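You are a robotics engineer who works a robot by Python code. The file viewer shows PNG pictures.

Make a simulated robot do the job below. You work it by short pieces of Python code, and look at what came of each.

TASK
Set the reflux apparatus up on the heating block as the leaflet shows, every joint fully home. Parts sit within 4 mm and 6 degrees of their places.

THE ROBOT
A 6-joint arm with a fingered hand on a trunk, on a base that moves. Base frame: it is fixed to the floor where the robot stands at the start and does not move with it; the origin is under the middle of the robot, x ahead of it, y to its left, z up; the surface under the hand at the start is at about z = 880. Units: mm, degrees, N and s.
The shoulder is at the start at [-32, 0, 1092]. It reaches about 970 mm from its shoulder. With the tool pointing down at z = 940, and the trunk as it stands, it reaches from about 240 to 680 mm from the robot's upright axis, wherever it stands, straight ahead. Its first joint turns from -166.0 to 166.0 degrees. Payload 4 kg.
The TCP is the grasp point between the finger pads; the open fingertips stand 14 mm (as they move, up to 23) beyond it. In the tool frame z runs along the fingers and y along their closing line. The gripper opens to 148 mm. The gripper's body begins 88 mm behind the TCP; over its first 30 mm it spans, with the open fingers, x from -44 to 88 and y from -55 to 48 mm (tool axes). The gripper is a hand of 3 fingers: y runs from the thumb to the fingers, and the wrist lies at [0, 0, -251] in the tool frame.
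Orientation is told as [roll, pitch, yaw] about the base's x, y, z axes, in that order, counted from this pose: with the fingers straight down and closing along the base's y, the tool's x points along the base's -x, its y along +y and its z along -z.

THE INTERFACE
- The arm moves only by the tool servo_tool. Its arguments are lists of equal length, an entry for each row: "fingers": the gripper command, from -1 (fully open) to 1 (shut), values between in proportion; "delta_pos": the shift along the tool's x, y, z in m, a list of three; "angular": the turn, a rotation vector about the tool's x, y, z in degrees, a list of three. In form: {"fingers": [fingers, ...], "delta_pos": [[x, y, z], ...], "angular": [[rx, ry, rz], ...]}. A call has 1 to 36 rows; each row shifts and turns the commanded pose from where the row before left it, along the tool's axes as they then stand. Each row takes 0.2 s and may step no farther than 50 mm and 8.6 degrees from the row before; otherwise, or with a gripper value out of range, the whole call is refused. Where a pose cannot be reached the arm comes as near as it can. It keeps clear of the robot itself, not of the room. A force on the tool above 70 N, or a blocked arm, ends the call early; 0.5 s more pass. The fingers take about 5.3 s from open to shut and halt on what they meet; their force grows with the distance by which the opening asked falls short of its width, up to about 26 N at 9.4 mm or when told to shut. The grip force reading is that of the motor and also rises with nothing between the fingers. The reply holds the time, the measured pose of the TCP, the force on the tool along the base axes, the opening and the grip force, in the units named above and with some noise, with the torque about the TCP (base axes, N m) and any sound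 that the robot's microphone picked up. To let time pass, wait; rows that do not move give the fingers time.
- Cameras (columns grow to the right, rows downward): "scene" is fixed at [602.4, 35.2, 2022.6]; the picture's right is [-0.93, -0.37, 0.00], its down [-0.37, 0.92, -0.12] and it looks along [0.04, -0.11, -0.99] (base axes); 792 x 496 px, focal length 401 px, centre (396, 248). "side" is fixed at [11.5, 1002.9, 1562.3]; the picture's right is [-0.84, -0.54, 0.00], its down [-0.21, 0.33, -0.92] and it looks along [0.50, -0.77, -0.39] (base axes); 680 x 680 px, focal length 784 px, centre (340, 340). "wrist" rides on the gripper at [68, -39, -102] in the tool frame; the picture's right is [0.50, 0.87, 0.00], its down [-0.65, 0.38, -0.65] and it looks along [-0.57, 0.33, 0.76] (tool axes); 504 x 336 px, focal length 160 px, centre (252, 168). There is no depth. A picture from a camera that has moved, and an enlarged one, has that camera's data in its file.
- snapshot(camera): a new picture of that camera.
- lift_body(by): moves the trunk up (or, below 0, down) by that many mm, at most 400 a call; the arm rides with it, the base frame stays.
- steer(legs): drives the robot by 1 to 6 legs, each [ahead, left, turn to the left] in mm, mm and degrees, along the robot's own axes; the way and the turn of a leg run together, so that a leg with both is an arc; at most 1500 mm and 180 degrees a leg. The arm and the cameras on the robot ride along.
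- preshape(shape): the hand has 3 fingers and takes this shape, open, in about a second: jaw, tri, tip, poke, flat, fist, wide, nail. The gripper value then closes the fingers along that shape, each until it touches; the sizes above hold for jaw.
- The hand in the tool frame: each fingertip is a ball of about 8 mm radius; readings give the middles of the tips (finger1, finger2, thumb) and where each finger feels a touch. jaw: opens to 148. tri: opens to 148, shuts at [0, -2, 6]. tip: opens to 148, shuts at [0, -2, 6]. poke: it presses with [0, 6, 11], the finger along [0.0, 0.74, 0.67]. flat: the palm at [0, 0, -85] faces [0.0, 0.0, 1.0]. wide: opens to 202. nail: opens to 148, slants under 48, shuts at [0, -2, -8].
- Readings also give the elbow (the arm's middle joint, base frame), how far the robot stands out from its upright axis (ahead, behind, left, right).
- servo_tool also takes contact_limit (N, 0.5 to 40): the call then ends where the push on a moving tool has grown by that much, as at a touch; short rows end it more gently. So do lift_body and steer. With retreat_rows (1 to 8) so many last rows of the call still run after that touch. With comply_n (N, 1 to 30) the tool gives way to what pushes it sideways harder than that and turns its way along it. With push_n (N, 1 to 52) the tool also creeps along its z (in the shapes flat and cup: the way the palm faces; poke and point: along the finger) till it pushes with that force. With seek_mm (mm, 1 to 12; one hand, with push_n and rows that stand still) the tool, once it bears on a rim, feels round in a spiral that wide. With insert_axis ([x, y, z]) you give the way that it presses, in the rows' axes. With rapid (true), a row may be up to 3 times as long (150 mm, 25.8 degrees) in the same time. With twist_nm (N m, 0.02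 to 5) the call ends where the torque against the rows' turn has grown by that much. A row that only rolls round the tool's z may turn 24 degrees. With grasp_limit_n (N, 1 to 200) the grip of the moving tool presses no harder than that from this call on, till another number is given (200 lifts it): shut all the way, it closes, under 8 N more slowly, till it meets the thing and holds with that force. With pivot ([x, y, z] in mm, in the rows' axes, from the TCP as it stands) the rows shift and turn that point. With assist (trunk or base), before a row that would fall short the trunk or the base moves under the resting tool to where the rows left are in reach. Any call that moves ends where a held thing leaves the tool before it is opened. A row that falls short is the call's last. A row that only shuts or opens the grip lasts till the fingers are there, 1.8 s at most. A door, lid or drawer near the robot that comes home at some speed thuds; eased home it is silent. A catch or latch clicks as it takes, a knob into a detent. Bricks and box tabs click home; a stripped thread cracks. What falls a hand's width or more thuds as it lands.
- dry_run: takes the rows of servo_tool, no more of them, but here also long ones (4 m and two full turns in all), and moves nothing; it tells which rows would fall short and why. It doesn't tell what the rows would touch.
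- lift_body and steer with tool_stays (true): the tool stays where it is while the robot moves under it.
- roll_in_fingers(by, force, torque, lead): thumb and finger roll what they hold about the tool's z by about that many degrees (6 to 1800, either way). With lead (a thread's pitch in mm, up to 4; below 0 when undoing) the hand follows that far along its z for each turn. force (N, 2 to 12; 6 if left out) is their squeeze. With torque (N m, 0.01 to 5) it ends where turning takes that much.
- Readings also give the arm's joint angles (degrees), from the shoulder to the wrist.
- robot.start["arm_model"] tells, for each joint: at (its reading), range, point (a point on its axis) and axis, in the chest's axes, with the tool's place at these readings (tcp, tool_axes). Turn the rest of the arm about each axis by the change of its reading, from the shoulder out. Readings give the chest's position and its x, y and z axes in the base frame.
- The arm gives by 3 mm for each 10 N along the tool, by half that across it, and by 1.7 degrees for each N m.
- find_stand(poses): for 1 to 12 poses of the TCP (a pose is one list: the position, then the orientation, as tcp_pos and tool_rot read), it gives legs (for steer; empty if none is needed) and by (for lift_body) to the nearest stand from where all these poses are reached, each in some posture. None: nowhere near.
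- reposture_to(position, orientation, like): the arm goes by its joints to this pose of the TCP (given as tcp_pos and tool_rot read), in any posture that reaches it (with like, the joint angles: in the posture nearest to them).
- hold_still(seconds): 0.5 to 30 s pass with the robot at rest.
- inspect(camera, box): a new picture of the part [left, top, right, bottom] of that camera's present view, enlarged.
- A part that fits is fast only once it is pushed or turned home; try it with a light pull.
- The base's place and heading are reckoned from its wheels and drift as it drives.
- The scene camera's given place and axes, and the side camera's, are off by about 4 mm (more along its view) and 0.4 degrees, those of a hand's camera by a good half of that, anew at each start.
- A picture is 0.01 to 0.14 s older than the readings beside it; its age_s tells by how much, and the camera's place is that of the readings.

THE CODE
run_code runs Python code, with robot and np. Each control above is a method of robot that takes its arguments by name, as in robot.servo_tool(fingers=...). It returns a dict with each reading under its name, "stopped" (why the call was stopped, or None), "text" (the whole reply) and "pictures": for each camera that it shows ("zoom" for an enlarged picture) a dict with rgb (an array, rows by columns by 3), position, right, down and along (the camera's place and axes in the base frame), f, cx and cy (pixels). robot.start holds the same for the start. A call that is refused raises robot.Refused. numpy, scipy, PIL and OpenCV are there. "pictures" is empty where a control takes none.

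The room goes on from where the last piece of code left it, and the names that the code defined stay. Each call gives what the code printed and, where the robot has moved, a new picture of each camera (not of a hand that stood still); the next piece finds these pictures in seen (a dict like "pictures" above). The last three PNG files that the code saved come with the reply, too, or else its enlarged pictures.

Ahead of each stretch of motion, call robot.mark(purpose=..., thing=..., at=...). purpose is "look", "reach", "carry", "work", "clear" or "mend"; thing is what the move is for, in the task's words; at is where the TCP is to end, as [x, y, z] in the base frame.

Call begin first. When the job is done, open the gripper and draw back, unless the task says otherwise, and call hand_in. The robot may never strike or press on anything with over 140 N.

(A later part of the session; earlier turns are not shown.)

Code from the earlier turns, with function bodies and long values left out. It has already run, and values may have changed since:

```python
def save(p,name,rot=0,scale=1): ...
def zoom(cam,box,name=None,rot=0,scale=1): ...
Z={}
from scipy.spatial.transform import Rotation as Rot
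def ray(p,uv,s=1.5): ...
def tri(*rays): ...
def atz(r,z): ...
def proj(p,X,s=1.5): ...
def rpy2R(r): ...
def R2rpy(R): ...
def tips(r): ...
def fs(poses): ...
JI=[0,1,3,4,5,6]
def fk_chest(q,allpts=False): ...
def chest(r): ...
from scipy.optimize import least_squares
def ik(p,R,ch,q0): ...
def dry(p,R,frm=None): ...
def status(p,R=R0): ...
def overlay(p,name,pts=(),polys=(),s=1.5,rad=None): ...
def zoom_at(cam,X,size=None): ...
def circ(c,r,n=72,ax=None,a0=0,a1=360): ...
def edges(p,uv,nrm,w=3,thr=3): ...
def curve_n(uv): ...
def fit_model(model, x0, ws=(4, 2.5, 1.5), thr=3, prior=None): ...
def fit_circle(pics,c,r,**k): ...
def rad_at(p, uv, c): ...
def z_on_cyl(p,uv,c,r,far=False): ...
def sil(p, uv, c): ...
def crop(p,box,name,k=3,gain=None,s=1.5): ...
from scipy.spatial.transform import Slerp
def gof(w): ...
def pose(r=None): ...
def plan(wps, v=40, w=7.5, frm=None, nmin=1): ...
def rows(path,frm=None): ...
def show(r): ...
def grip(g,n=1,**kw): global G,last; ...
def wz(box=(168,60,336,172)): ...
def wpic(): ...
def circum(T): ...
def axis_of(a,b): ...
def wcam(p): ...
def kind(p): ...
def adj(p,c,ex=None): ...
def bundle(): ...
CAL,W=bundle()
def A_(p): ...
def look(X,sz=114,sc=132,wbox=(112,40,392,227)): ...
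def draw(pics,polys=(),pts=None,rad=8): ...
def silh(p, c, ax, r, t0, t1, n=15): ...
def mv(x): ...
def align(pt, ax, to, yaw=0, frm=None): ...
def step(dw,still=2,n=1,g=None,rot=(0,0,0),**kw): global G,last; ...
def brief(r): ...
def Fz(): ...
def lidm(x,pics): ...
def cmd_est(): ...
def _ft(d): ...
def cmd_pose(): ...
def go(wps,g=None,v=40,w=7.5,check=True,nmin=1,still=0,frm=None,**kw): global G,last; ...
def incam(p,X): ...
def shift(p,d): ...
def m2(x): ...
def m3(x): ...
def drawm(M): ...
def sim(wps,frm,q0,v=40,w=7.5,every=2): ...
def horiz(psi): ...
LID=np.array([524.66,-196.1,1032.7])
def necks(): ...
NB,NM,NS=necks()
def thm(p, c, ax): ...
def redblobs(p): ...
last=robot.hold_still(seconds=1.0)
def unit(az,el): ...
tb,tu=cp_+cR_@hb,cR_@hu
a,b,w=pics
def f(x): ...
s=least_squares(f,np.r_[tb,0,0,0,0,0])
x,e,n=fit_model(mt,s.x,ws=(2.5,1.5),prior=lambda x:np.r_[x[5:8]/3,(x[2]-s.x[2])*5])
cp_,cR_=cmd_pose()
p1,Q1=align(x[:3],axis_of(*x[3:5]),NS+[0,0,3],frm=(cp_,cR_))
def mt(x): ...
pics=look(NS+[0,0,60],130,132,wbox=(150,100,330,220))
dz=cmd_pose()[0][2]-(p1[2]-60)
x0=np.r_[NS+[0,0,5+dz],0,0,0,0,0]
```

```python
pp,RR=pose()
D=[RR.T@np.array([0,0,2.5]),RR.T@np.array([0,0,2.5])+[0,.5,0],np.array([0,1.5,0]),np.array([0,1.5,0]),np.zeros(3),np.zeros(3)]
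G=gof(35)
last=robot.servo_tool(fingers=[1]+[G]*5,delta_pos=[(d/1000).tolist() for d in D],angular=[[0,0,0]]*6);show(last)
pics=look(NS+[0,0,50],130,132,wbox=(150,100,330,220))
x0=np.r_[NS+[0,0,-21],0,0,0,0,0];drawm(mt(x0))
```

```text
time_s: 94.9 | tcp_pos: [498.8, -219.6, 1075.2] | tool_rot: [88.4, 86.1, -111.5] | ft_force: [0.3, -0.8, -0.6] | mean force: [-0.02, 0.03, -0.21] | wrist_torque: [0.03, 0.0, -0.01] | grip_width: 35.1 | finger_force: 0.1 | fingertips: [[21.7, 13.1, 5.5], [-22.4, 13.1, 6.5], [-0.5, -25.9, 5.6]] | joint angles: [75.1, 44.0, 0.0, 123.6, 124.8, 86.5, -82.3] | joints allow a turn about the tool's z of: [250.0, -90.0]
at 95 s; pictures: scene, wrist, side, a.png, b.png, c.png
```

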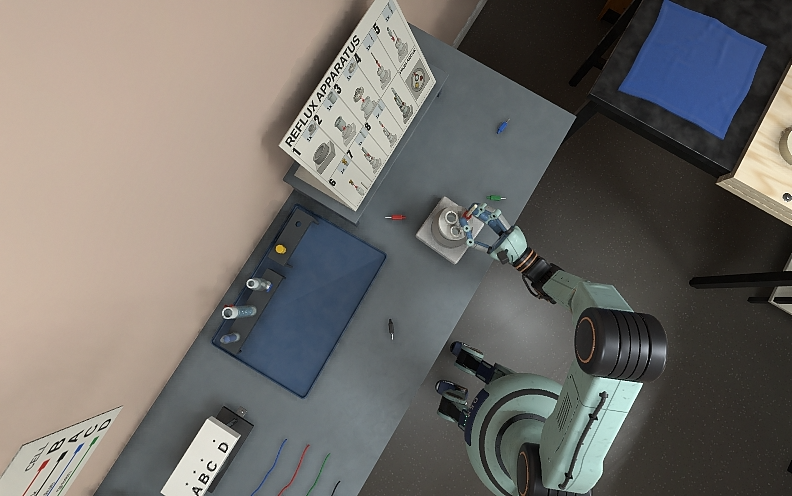

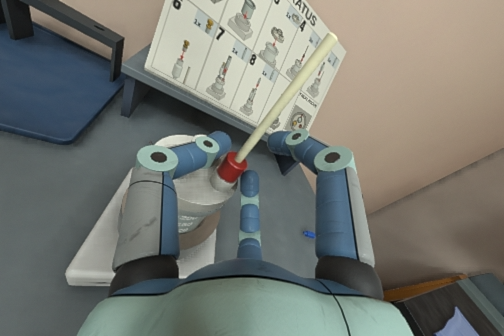

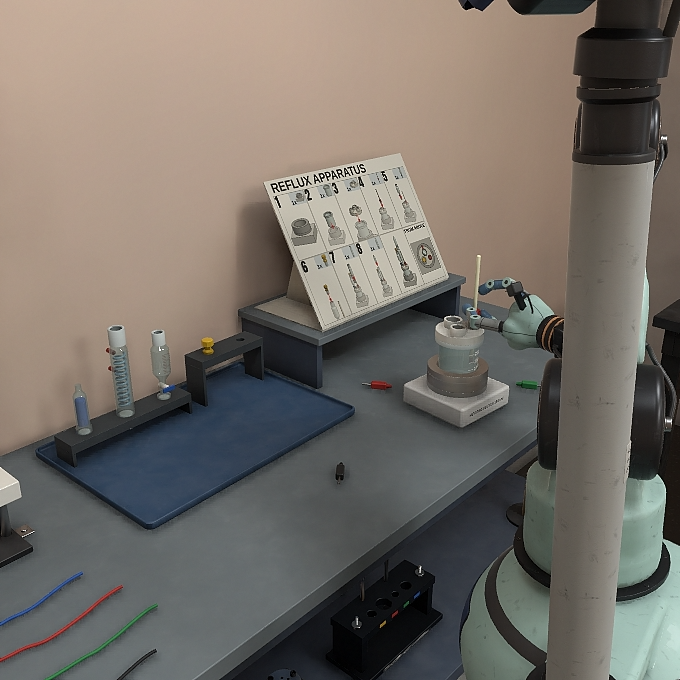

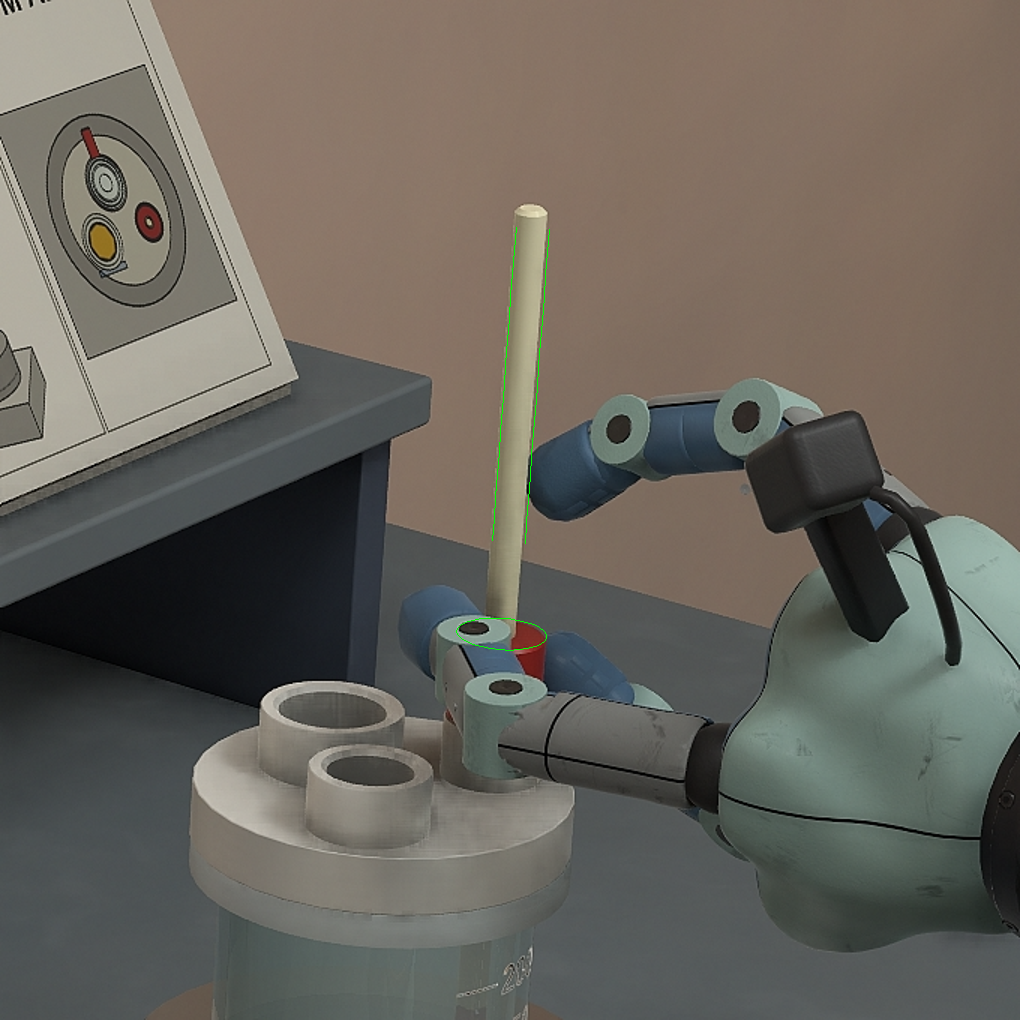

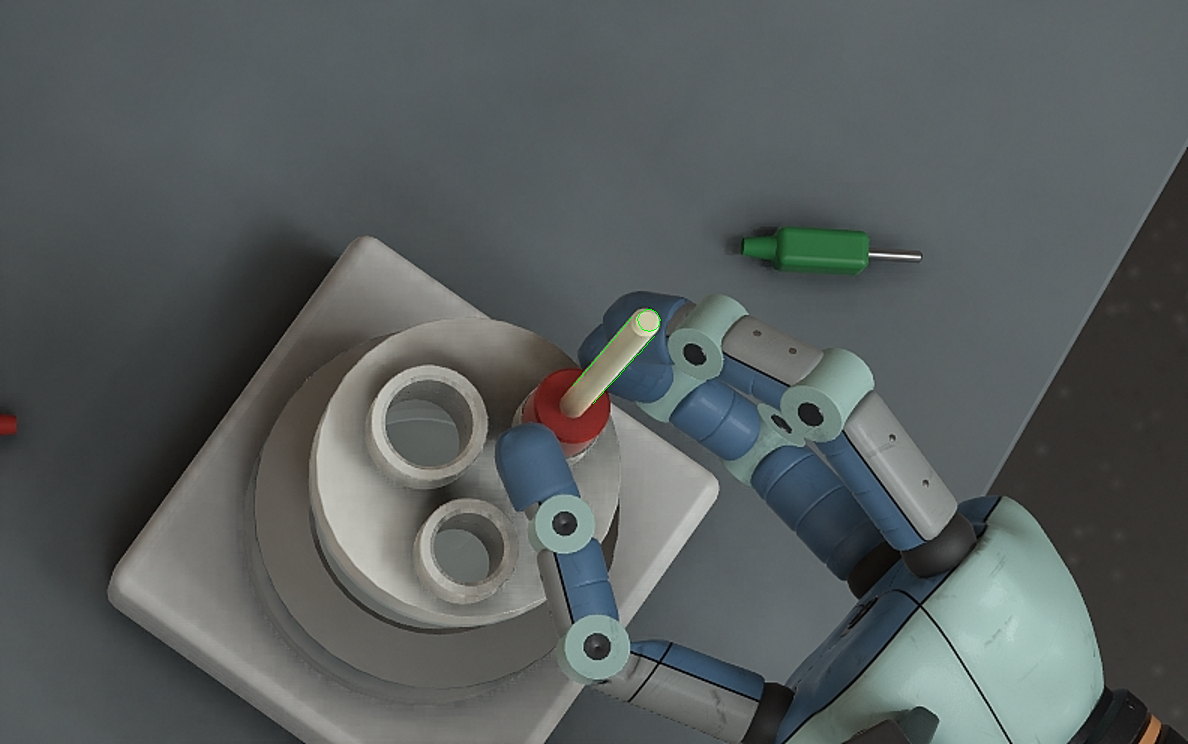

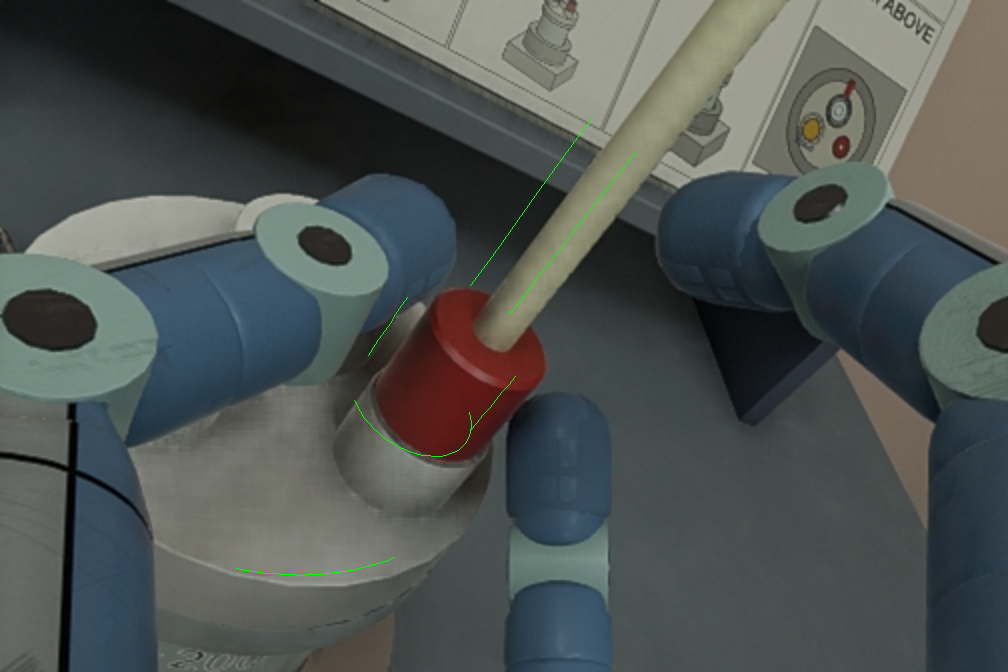

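```python
a,b=A_(Z['rack_sd']),A_(Z['rack_sc'])
F0=W['fun_top'];C0=W['con_top'];D0_=W['dry_top'];ST=W['stp_top']
print('funnel profile',[sil(a,u,F0) for u in [(744,212),(724,255),(743,452),(801,515),(783,650),(901,645),(899,440),(882,240)]])
h1=tri(ray(a,(835,584)),ray(b,(695,194)));h2=tri(ray(a,(926,550)),ray(b,(736,126)));print(h1,h2)
d=atz(ray(b,(689.5,190)),950)-atz(ray(b,(730,123)),950);print('funnel yaw',np.degrees(np.arctan2(d[1],d[0]))-90)
m=(h1[0]+h2[0])/2-F0;print(m,np.degrees(np.arctan2(-m[1],-m[0])))
print('cond profile',[sil(a,u,C0) for u in [(376,215),(520,195),(533,245),(440,800),(595,780)]])
for ua,ub in [((364,256),(315,321)),((383,409),(366,319))]:
    n,e=tri(ray(a,ua),ray(b,ub));print(n-C0,e,np.degrees(np.arctan2(*(n-C0)[1::-1])))
print('dry profile',[sil(a,u,D0_) for u in [(81,555),(87,603),(63,650),(183,640),(96,895),(91,925),(237,935)]])
a=A_(Z['stp_sd']);print('stopper',[sil(a,u,ST) for u in [(279,228),(281,268),(389,222),(390,262),(308,295),(291,325),(389,330)]])
def obl(yaw,tilt,az):
    # fingers lean forward toward azimuth az
    return Rot.from_rotvec(np.array([np.sin(np.radians(az)),-np.cos(np.radians(az)),0])*tilt,degrees=True).as_matrix()@rpy2R([0,0,yaw])
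def Rz(a): return Rot.from_euler('z',a,degrees=True).as_matrix()
cpos,cax=chest(last);SH=cpos+cax@np.array([30,0,0]);print(SH)
for yaw in (-45,21):
  for tilt in (14.5,15.5):
    R=obl(yaw,tilt,-8.6);p=F0-[0,0,11.5]-R@np.array([0,-2,6])
    q,e=ik(p,R,chest(last),[8,65,0,35,0,60,-100]);R2_=Rz(-5)@R
    q2,e2=ik(NM+[0,0,112]-R2_@np.array([0,-2,6]),R2_,chest(last),[55,30,0,80,20,60,-100])
    print(yaw,tilt,np.linalg.norm(p-251*R[:,2]-SH),np.linalg.norm(p+[0,0,32]-251*R[:,2]-SH),q[JI],round(e,1),q2[JI],round(e2,1))
```

```text
funnel profile [(np.float64(10.9), np.float64(1026.9)), (np.float64(15.6), np.float64(1018.0)), (np.float64(15.8), np.float64(974.1)), (np.float64(5.6), np.float64(958.5)), (np.float64(11.8), np.float64(928.3)), (np.float64(11.9), np.float64(926.5)), (np.float64(15.3), np.float64(973.3)), (np.float64(15.6), np.float64(1018.0))]
(array([916.74, 149.93, 951.82]), [0.3109709035675036, 0.31097090356781104]) (array([913.93, 127.05, 950.74]), [0.16855103552433442, 0.16855103552428688])
funnel yaw -7.538127552650835
[-16.16   2.15 -98.42] -7.5779848021015646
cond profile [(np.float64(13.3), np.float64(1053.3)), (np.float64(13.4), np.float64(1054.1)), (np.float64(14.8), np.float64(1043.4)), (np.float64(14.9), np.float64(927.0)), (np.float64(15.0), np.float64(926.8))]
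[ 31.37  -4.28 -47.92] [0.14814267675311063, 0.14814267675332307] -7.765124887267272
[ 31.04  -4.19 -80.86] [0.03897558927099993, 0.03897558927077873] -7.69432325182575
dry profile [(np.float64(4.7), np.float64(1009.8)), (np.float64(4.9), np.float64(999.9)), (np.float64(10.2), np.float64(991.1)), (np.float64(11.0), np.float64(989.4)), (np.float64(10.8), np.float64(939.2)), (np.float64(12.5), np.float64(933.1)), (np.float64(13.3), np.float64(925.8))]
stopper [(np.float64(11.0), np.float64(1000.7)), (np.float64(11.1), np.float64(991.9)), (np.float64(11.1), np.float64(1000.4)), (np.float64(10.7), np.float64(991.6)), (np.float64(6.1), np.float64(985.5)), (np.float64(10.0), np.float64(979.1)), (np.float64(9.6), np.float64(976.5))]
[ 168.63  250.81 1169.16]
-45 14.5 717.9987970584846 723.9530777284959 [  8.34  63.83  26.79   0.55  71.02 -53.54] 0.0 [  56.15   17.96   92.77   15.47   57.18 -103.26] 0.0
-45 15.5 713.5323715781972 719.4728718251629 [  8.34  61.58  31.54   0.56  67.51 -53.56] 0.0 [  56.49   17.54   93.61   16.55   56.21 -104.27] 0.0
21 14.5 715.8329473914789 721.7809545231916 [   8.32   62.66   29.26    0.55   69.72 -119.54] 0.0 [  56.3    17.74   93.2    15.54   57.01 -169.49] 0.0
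21 15.5 711.3703252960983 717.3028041876145 [   8.32   60.67   33.48    0.56   66.49 -119.56] 0.0 [  56.64   17.33   94.04   16.62   56.05 -170.51] 0.0
at 95 s; pictures: none, as the robot has not moved
```

```python
Rf=obl(-45,15.2,-8.6);pf=F0-[0,0,12]-Rf@np.array([0,-2,6])
cp_,cR_=cmd_pose();sl=Slerp([0,1],Rot.from_matrix([cR_,Rf]))
back=cp_-cR_[:,2]*36+[0,0,10]
wps=[(back,cR_),([475,-140,1130],sl(.12).as_matrix()),([640,10,1150],sl(.55).as_matrix()),(pf+[-70,-18,68],sl(.95).as_matrix()),(pf+[0,0,27],Rf)]
sim(wps,(cp_,cR_),last['joint angles'],v=32,w=7)
path=plan(wps,32,7,frm=(cp_,cR_));d,a_=rows(path,(cp_,cR_));print(robot.dry_run(fingers=[G]*len(d),delta_pos=d,angular=a_)['text'])
```

```text
0 [ 483. -217. 1079.] [ 77.  43. 125. 123.  87. -83.] err 0.0 dq 2.2 wrist [ 247. -131. 1079.]
2 [ 467. -185. 1104.] [ 80.  38. 130. 115.  87. -87.] err 0.0 dq 4.9 wrist [ 225. -117. 1109.]
4 [ 477. -134. 1131.] [ 80.  30. 133. 107.  84. -93.] err 0.0 dq 3.9 wrist [ 229.  -99. 1152.]
6 [ 497.  -98. 1139.] [ 77.  25. 134. 101.  80. -98.] err 0.0 dq 2.7 wrist [ 250.  -94. 1179.]
8 [ 529.  -66. 1144.] [  71.   20.  132.   97.   74. -101.] err 0.0 dq 3.2 wrist [ 288.  -89. 1209.]
10 [ 568.  -37. 1148.] [  63.   17.  129.   92.   66. -102.] err 0.0 dq 3.9 wrist [ 339.  -82. 1241.]
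12 [ 610.  -10. 1150.] [  55.   15.  124.   86.   58. -101.] err 0.0 dq 4.3 wrist [ 399.  -69. 1272.]
14 [ 651.   17. 1150.] [ 46.  14. 117.  77.  51. -96.] err 0.0 dq 5.2 wrist [ 462.  -48. 1302.]
16 [ 695.   44. 1147.] [ 37.  16. 109.  64.  45. -88.] err 0.0 dq 7.3 wrist [ 531.  -20. 1326.]
18 [ 744.   71. 1139.] [ 29.  20.  99.  46.  42. -76.] err 0.0 dq 9.3 wrist [ 607.   16. 1342.]
20 [ 795.   95. 1129.] [ 21.  27.  86.  27.  45. -64.] err 0.0 dq 9.2 wrist [ 685.   57. 1351.]
22 [ 846.  115. 1116.] [ 14.  37.  68.  11.  53. -56.] err 0.0 dq 9.2 wrist [ 762.  101. 1352.]
24 [ 898.  130. 1093.] [ 10.  49.  48.   4.  63. -54.] err 0.0 dq 10.7 wrist [ 827.  132. 1334.]
26 [ 931.  138. 1071.] [  8.  63.  25.   1.  74. -54.] err 0.0 dq 10.3 wrist [ 866.  148. 1313.]
every row is in reach
fingertips at the last pose, as now bent (base frame): [[926.0, 162.0, 1061.0], [956.0, 131.0, 1071.0], [915.0, 119.0, 1060.0]]
at 95 s; pictures: scene, wrist, side
```

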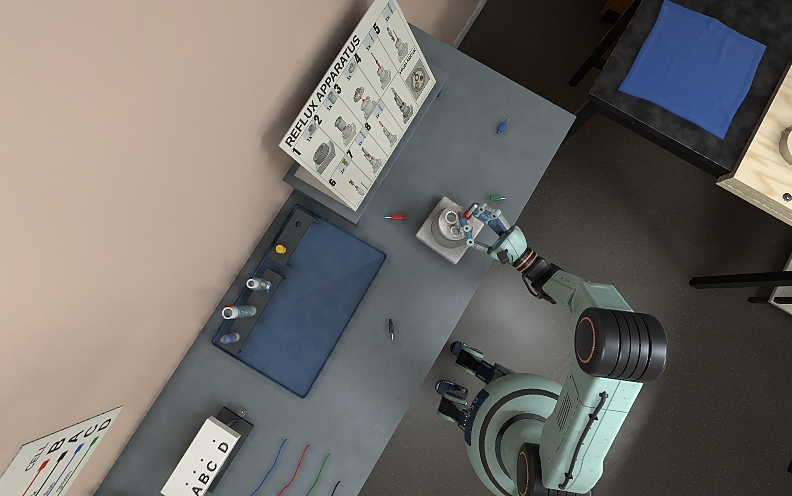

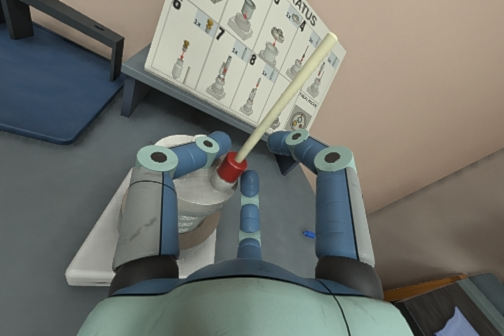

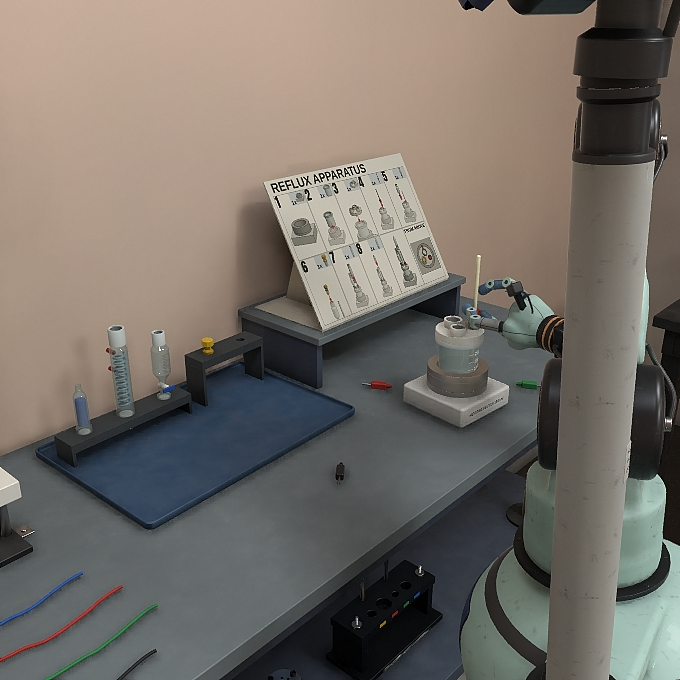

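```python
robot.mark(purpose='reach',thing='dropping funnel',at=pf.tolist())
go(wps,v=32,w=7,frm=(cp_,cR_),g=lambda i,n:gof(35) if i<3 else gof(40))
def funm(p,c,ax): # c: middle of the top
    return [circ(c,10.8,40,ax=ax)]+silh(p,c,ax,10.85,-21,-2,8)+silh(p,c,ax,15.5,-74,-33)+[circ(c-123.6*ax,11.85,40,ax=ax)]
UP=np.array([0,0,1.])
pics=look(F0+[0,0,-25],130,132,wbox=(168,70,336,182));draw(pics,lambda p:funm(p,F0,UP))
```

```text
time_s: 100.8 | tcp_pos: [930.9, 136.4, 1068.8] | tool_rot: [9.1, -12.4, -46.0] | ft_force: [0.5, -1.0, 0.3] | wrist_torque: [0.02, -0.01, 0.04] | grip_width: 39.4 | finger_force: 0.1 | fingertips: [[23.5, 14.0, 6.0], [-24.0, 13.7, 5.5], [-0.3, -28.3, 6.0]] | joint angles: [8.4, 63.1, 0.0, 24.5, 0.4, 73.4, -53.5] | joints allow a turn about the tool's z of: [220.0, -110.0]
at 101 s; pictures: scene, wrist, side, a.png, b.png, c.png
```

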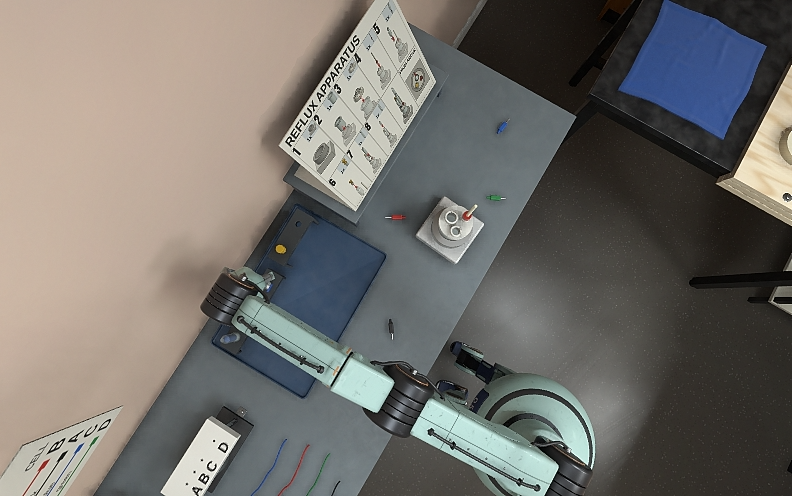

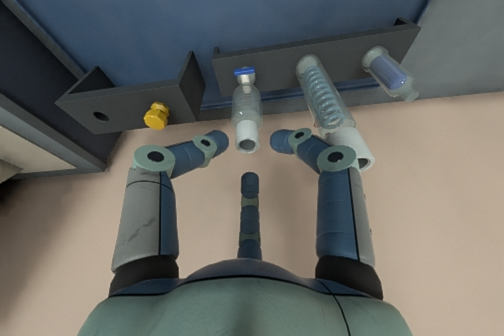

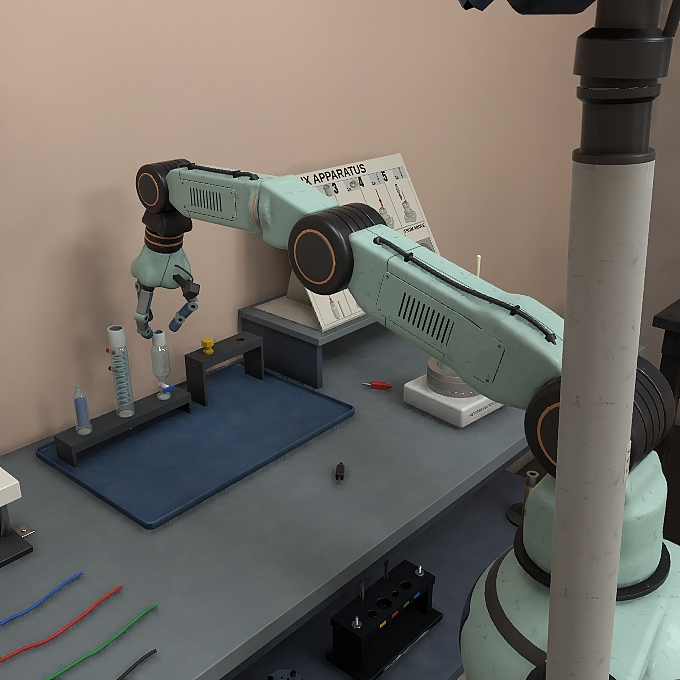

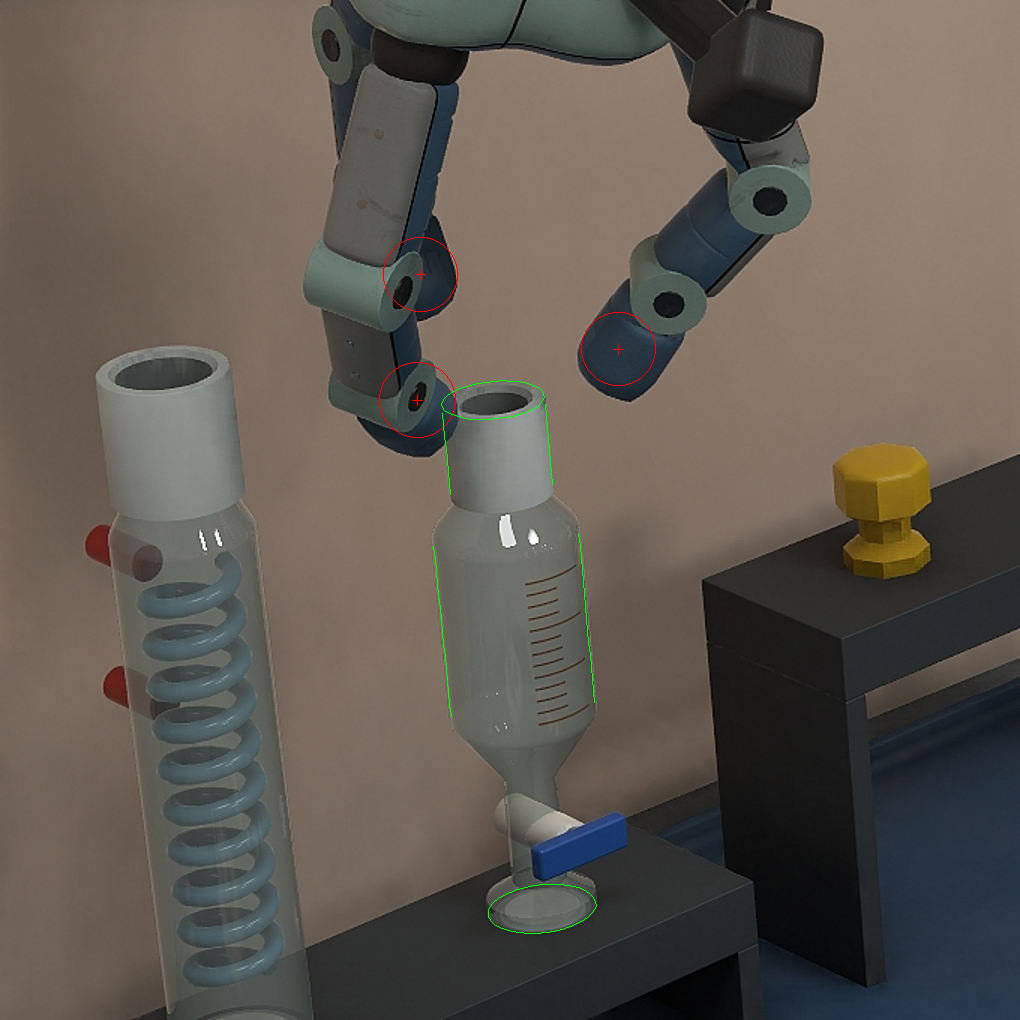

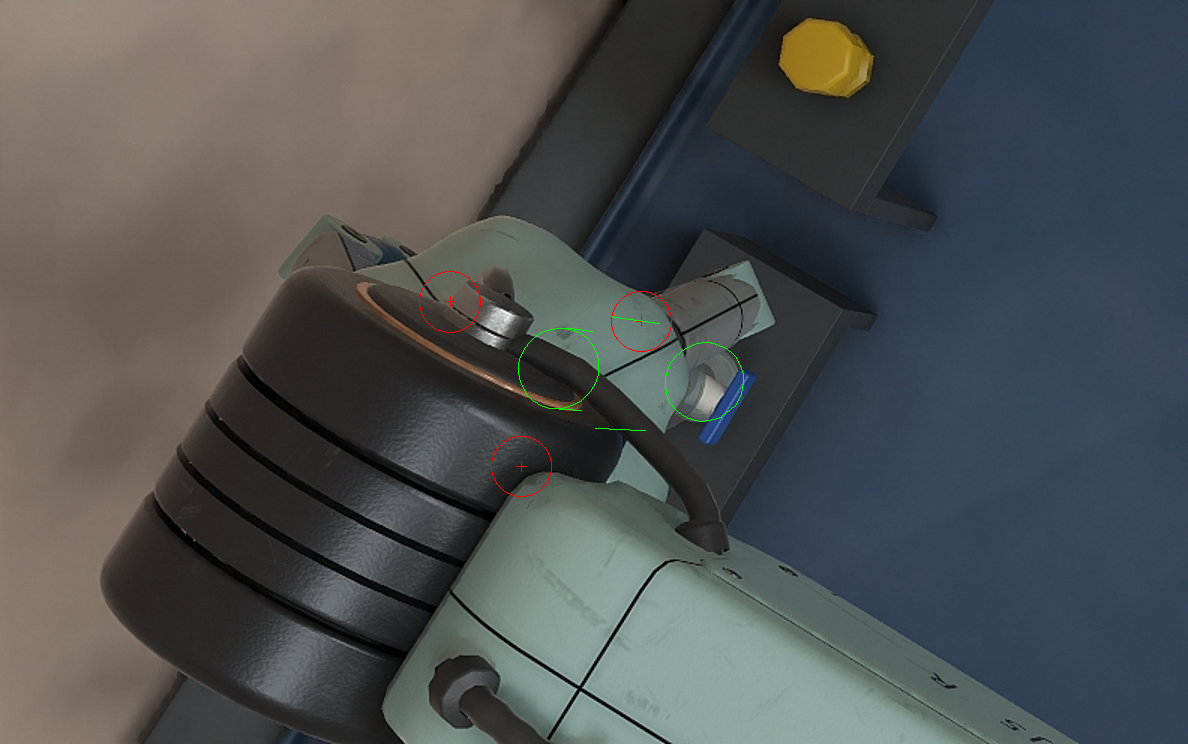

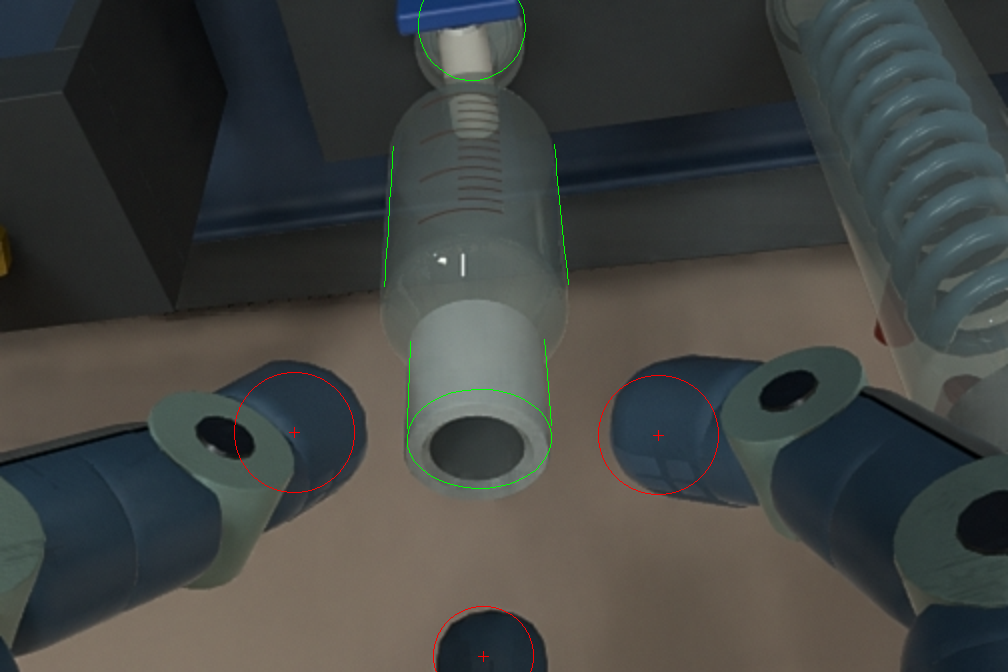

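```python
pf=pf-[0,0,1]
go([(pf,Rf)],v=7,g=gof(34),contact_limit=4)
if not last['stopped'] and not any(last.get('touch') or []):
    grip(1,2,grasp_limit_n=10)
pics=look(F0+[0,0,-45],130,132,wbox=(147,50,357,190));draw(pics,lambda p:funm(p,F0,UP))
```

```text
time_s: 102.4 | tcp_pos: [931.3, 137.3, 1043.8] | tool_rot: [9.3, -12.4, -46.1] | ft_force: [-0.2, -0.1, 0.4] | wrist_torque: [0.01, 0.03, 0.01] | grip_width: 33.6 | finger_force: 0.0 | fingertips: [[21.3, 12.5, 4.6], [-22.0, 12.7, 6.3], [0.0, -24.3, 6.1]] | joint angles: [8.4, 62.0, 0.0, 30.7, 0.5, 68.1, -53.5] | joints allow a turn about the tool's z of: [220.0, -110.0]
time_s: 103.7 | tcp_pos: [931.2, 137.3, 1043.4] | tool_rot: [9.2, -12.3, -46.1] | ft_force: [-0.4, -0.2, -0.4] | mean force: [-0.15, -0.1, -0.03] | wrist_torque: [0.02, 0.04, 0.0] | grip_width: 16.4 | finger_force: 7.2 | fingertips: [[13.3, 7.9, 5.9], [-15.7, 10.0, 6.4], [0.3, -15.5, 5.3]] | touch: [[9.9, 4.7, 5.6], [-10.2, 6.5, 4.8], [-0.4, -10.1, 7.7]] | joint angles: [8.4, 62.1, 0.0, 30.6, 0.5, 68.2, -53.5] | joints allow a turn about the tool's z of: [220.0, -110.0]
at 104 s; pictures: scene, wrist, side, a.png, b.png, c.png
```

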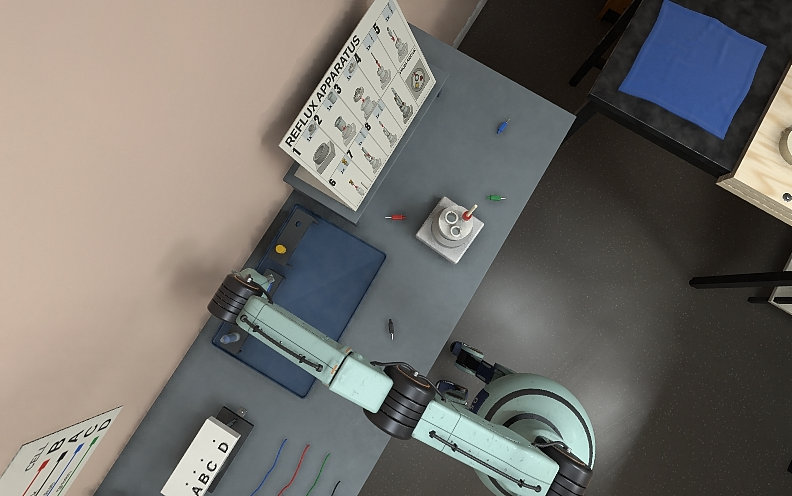

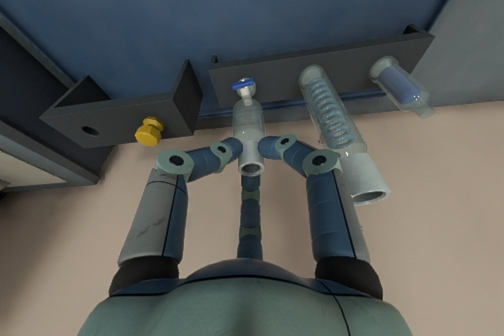

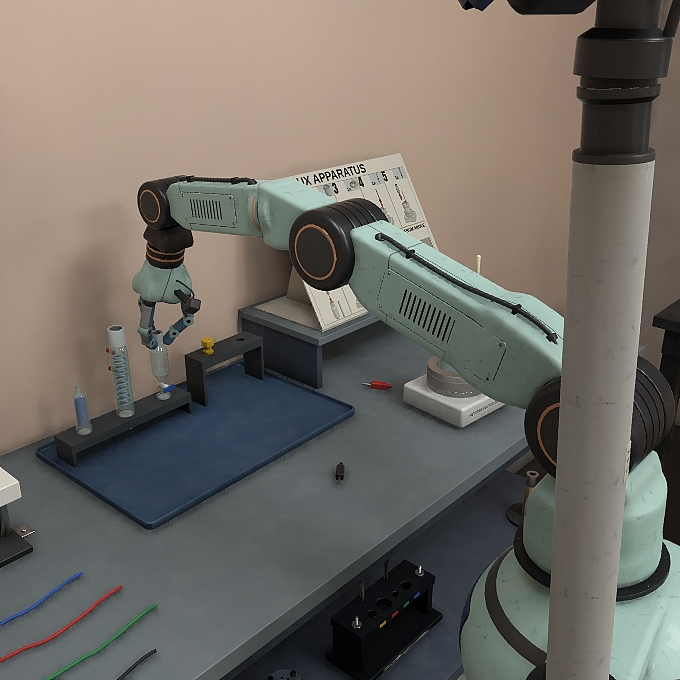

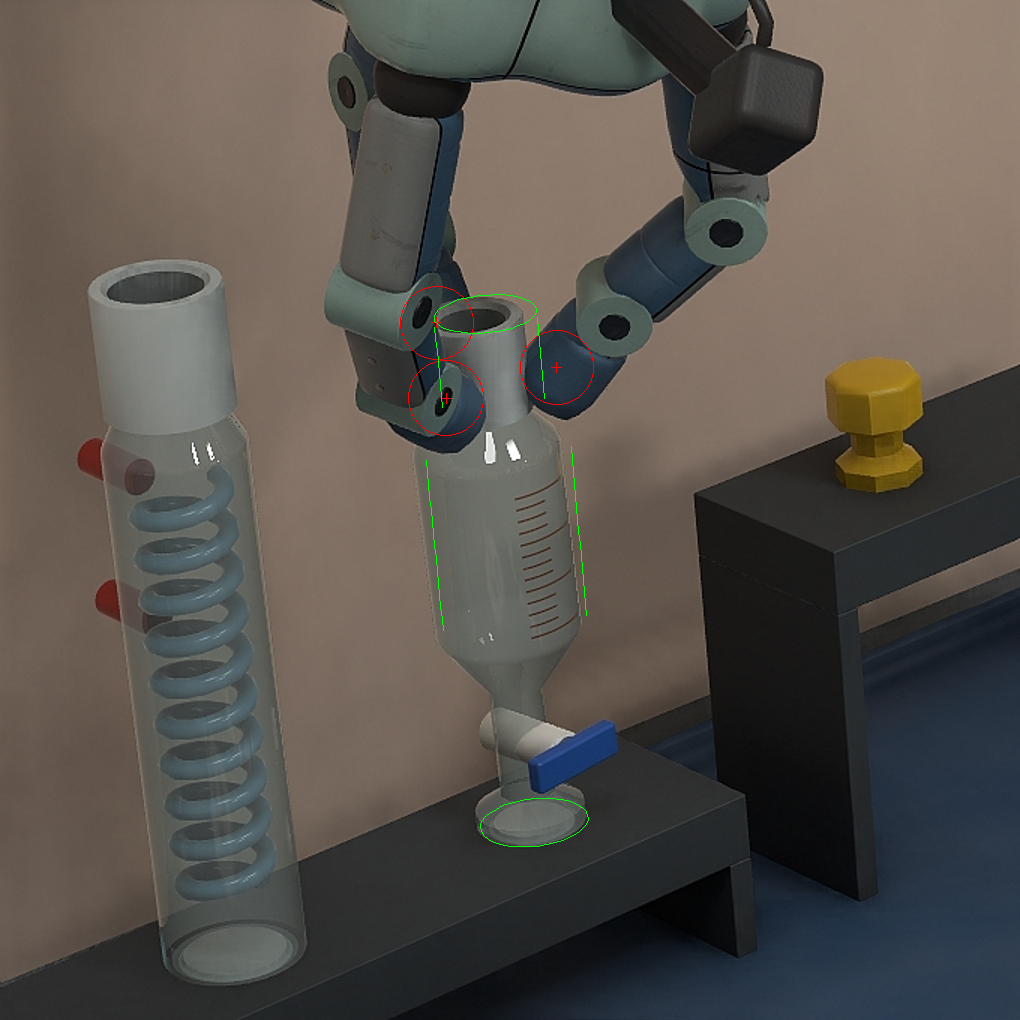

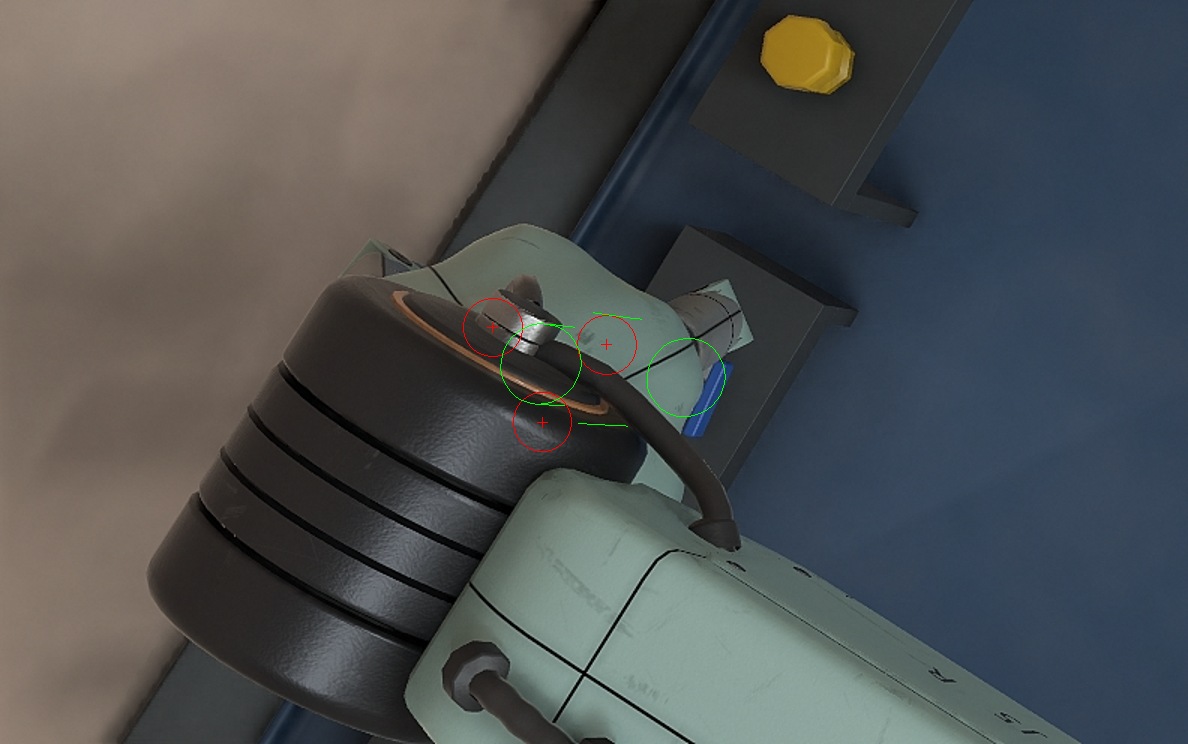

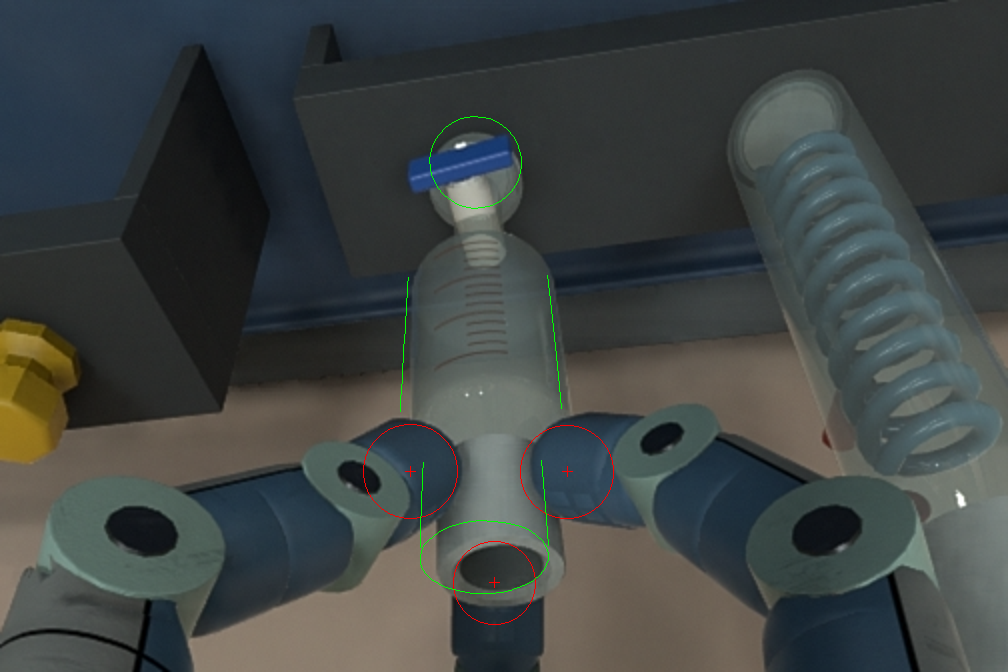

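```python
import cv2
def slip(p0,p1,box,s=2):
    x0,y0,x1,y1=[int(v/s) for v in box]
    g0=np.asarray(p0['rgb']).astype('float32');g1=np.asarray(p1['rgb']).astype('float32')
    m=cv2.matchTemplate(g1,g0[y0:y1,x0:x1],cv2.TM_CCOEFF_NORMED);_,v,_,l=cv2.minMaxLoc(m);return l[0]-x0,l[1]-y0,round(v,2)
robot.mark(purpose='carry',thing='dropping funnel',at=[NM[0],NM[1],1164])
w0=pics[2]
step([0.2,0.2,13],still=0,n=4,contact_limit=5)
w1=A_(wz((147,50,357,190)));s1=slip(w0,w1,(440,500,562,600));s2=slip(w0,w1,(420,140,510,230));print(s1,s2)
if not last['stopped'] and max(abs(s1[0]),abs(s1[1]))<=3:
    step([0.3,0.3,21],still=0,n=5,contact_limit=5)
show(last)
pics=look(F0+[0,0,-35],130,132,wbox=(147,50,357,190));draw(pics,lambda p:funm(p,F0+[0,0,34],UP))
```

```text
105.0 [931.4, 137.7, 1054.8] [9.2, -12.3, -46.1] F [0.3, 0.6, -0.7] M [0.03, 0.08, 0.0] w 15.7 9.9 []
(-1, 0, 0.98) (1, -1, 0.98)
106.5 [932.6, 137.5, 1076.7] [9.3, -12.3, -46.1] F [-1.0, 0.0, -0.5] M [-0.02, 0.02, 0.0] w 15.8 9.7 []
time_s: 106.5 | tcp_pos: [932.6, 137.5, 1076.7] | tool_rot: [9.3, -12.3, -46.1] | ft_force: [-1.0, 0.0, -0.5] | wrist_torque: [-0.02, 0.02, 0.0] | grip_width: 15.8 | finger_force: 9.7 | fingertips: [[13.3, 7.9, 5.9], [-15.0, 8.8, 6.1], [0.3, -15.5, 5.3]] | touch: [[9.3, 4.6, 6.1], [-9.8, 6.0, 5.1], [-0.7, -10.0, 7.4]] | joint angles: [8.4, 64.4, 0.0, 20.1, 0.5, 76.2, -53.4] | joints allow a turn about the tool's z of: [220.0, -110.0]
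at 107 s; pictures: scene, wrist, side, a.png, b.png, c.png
```

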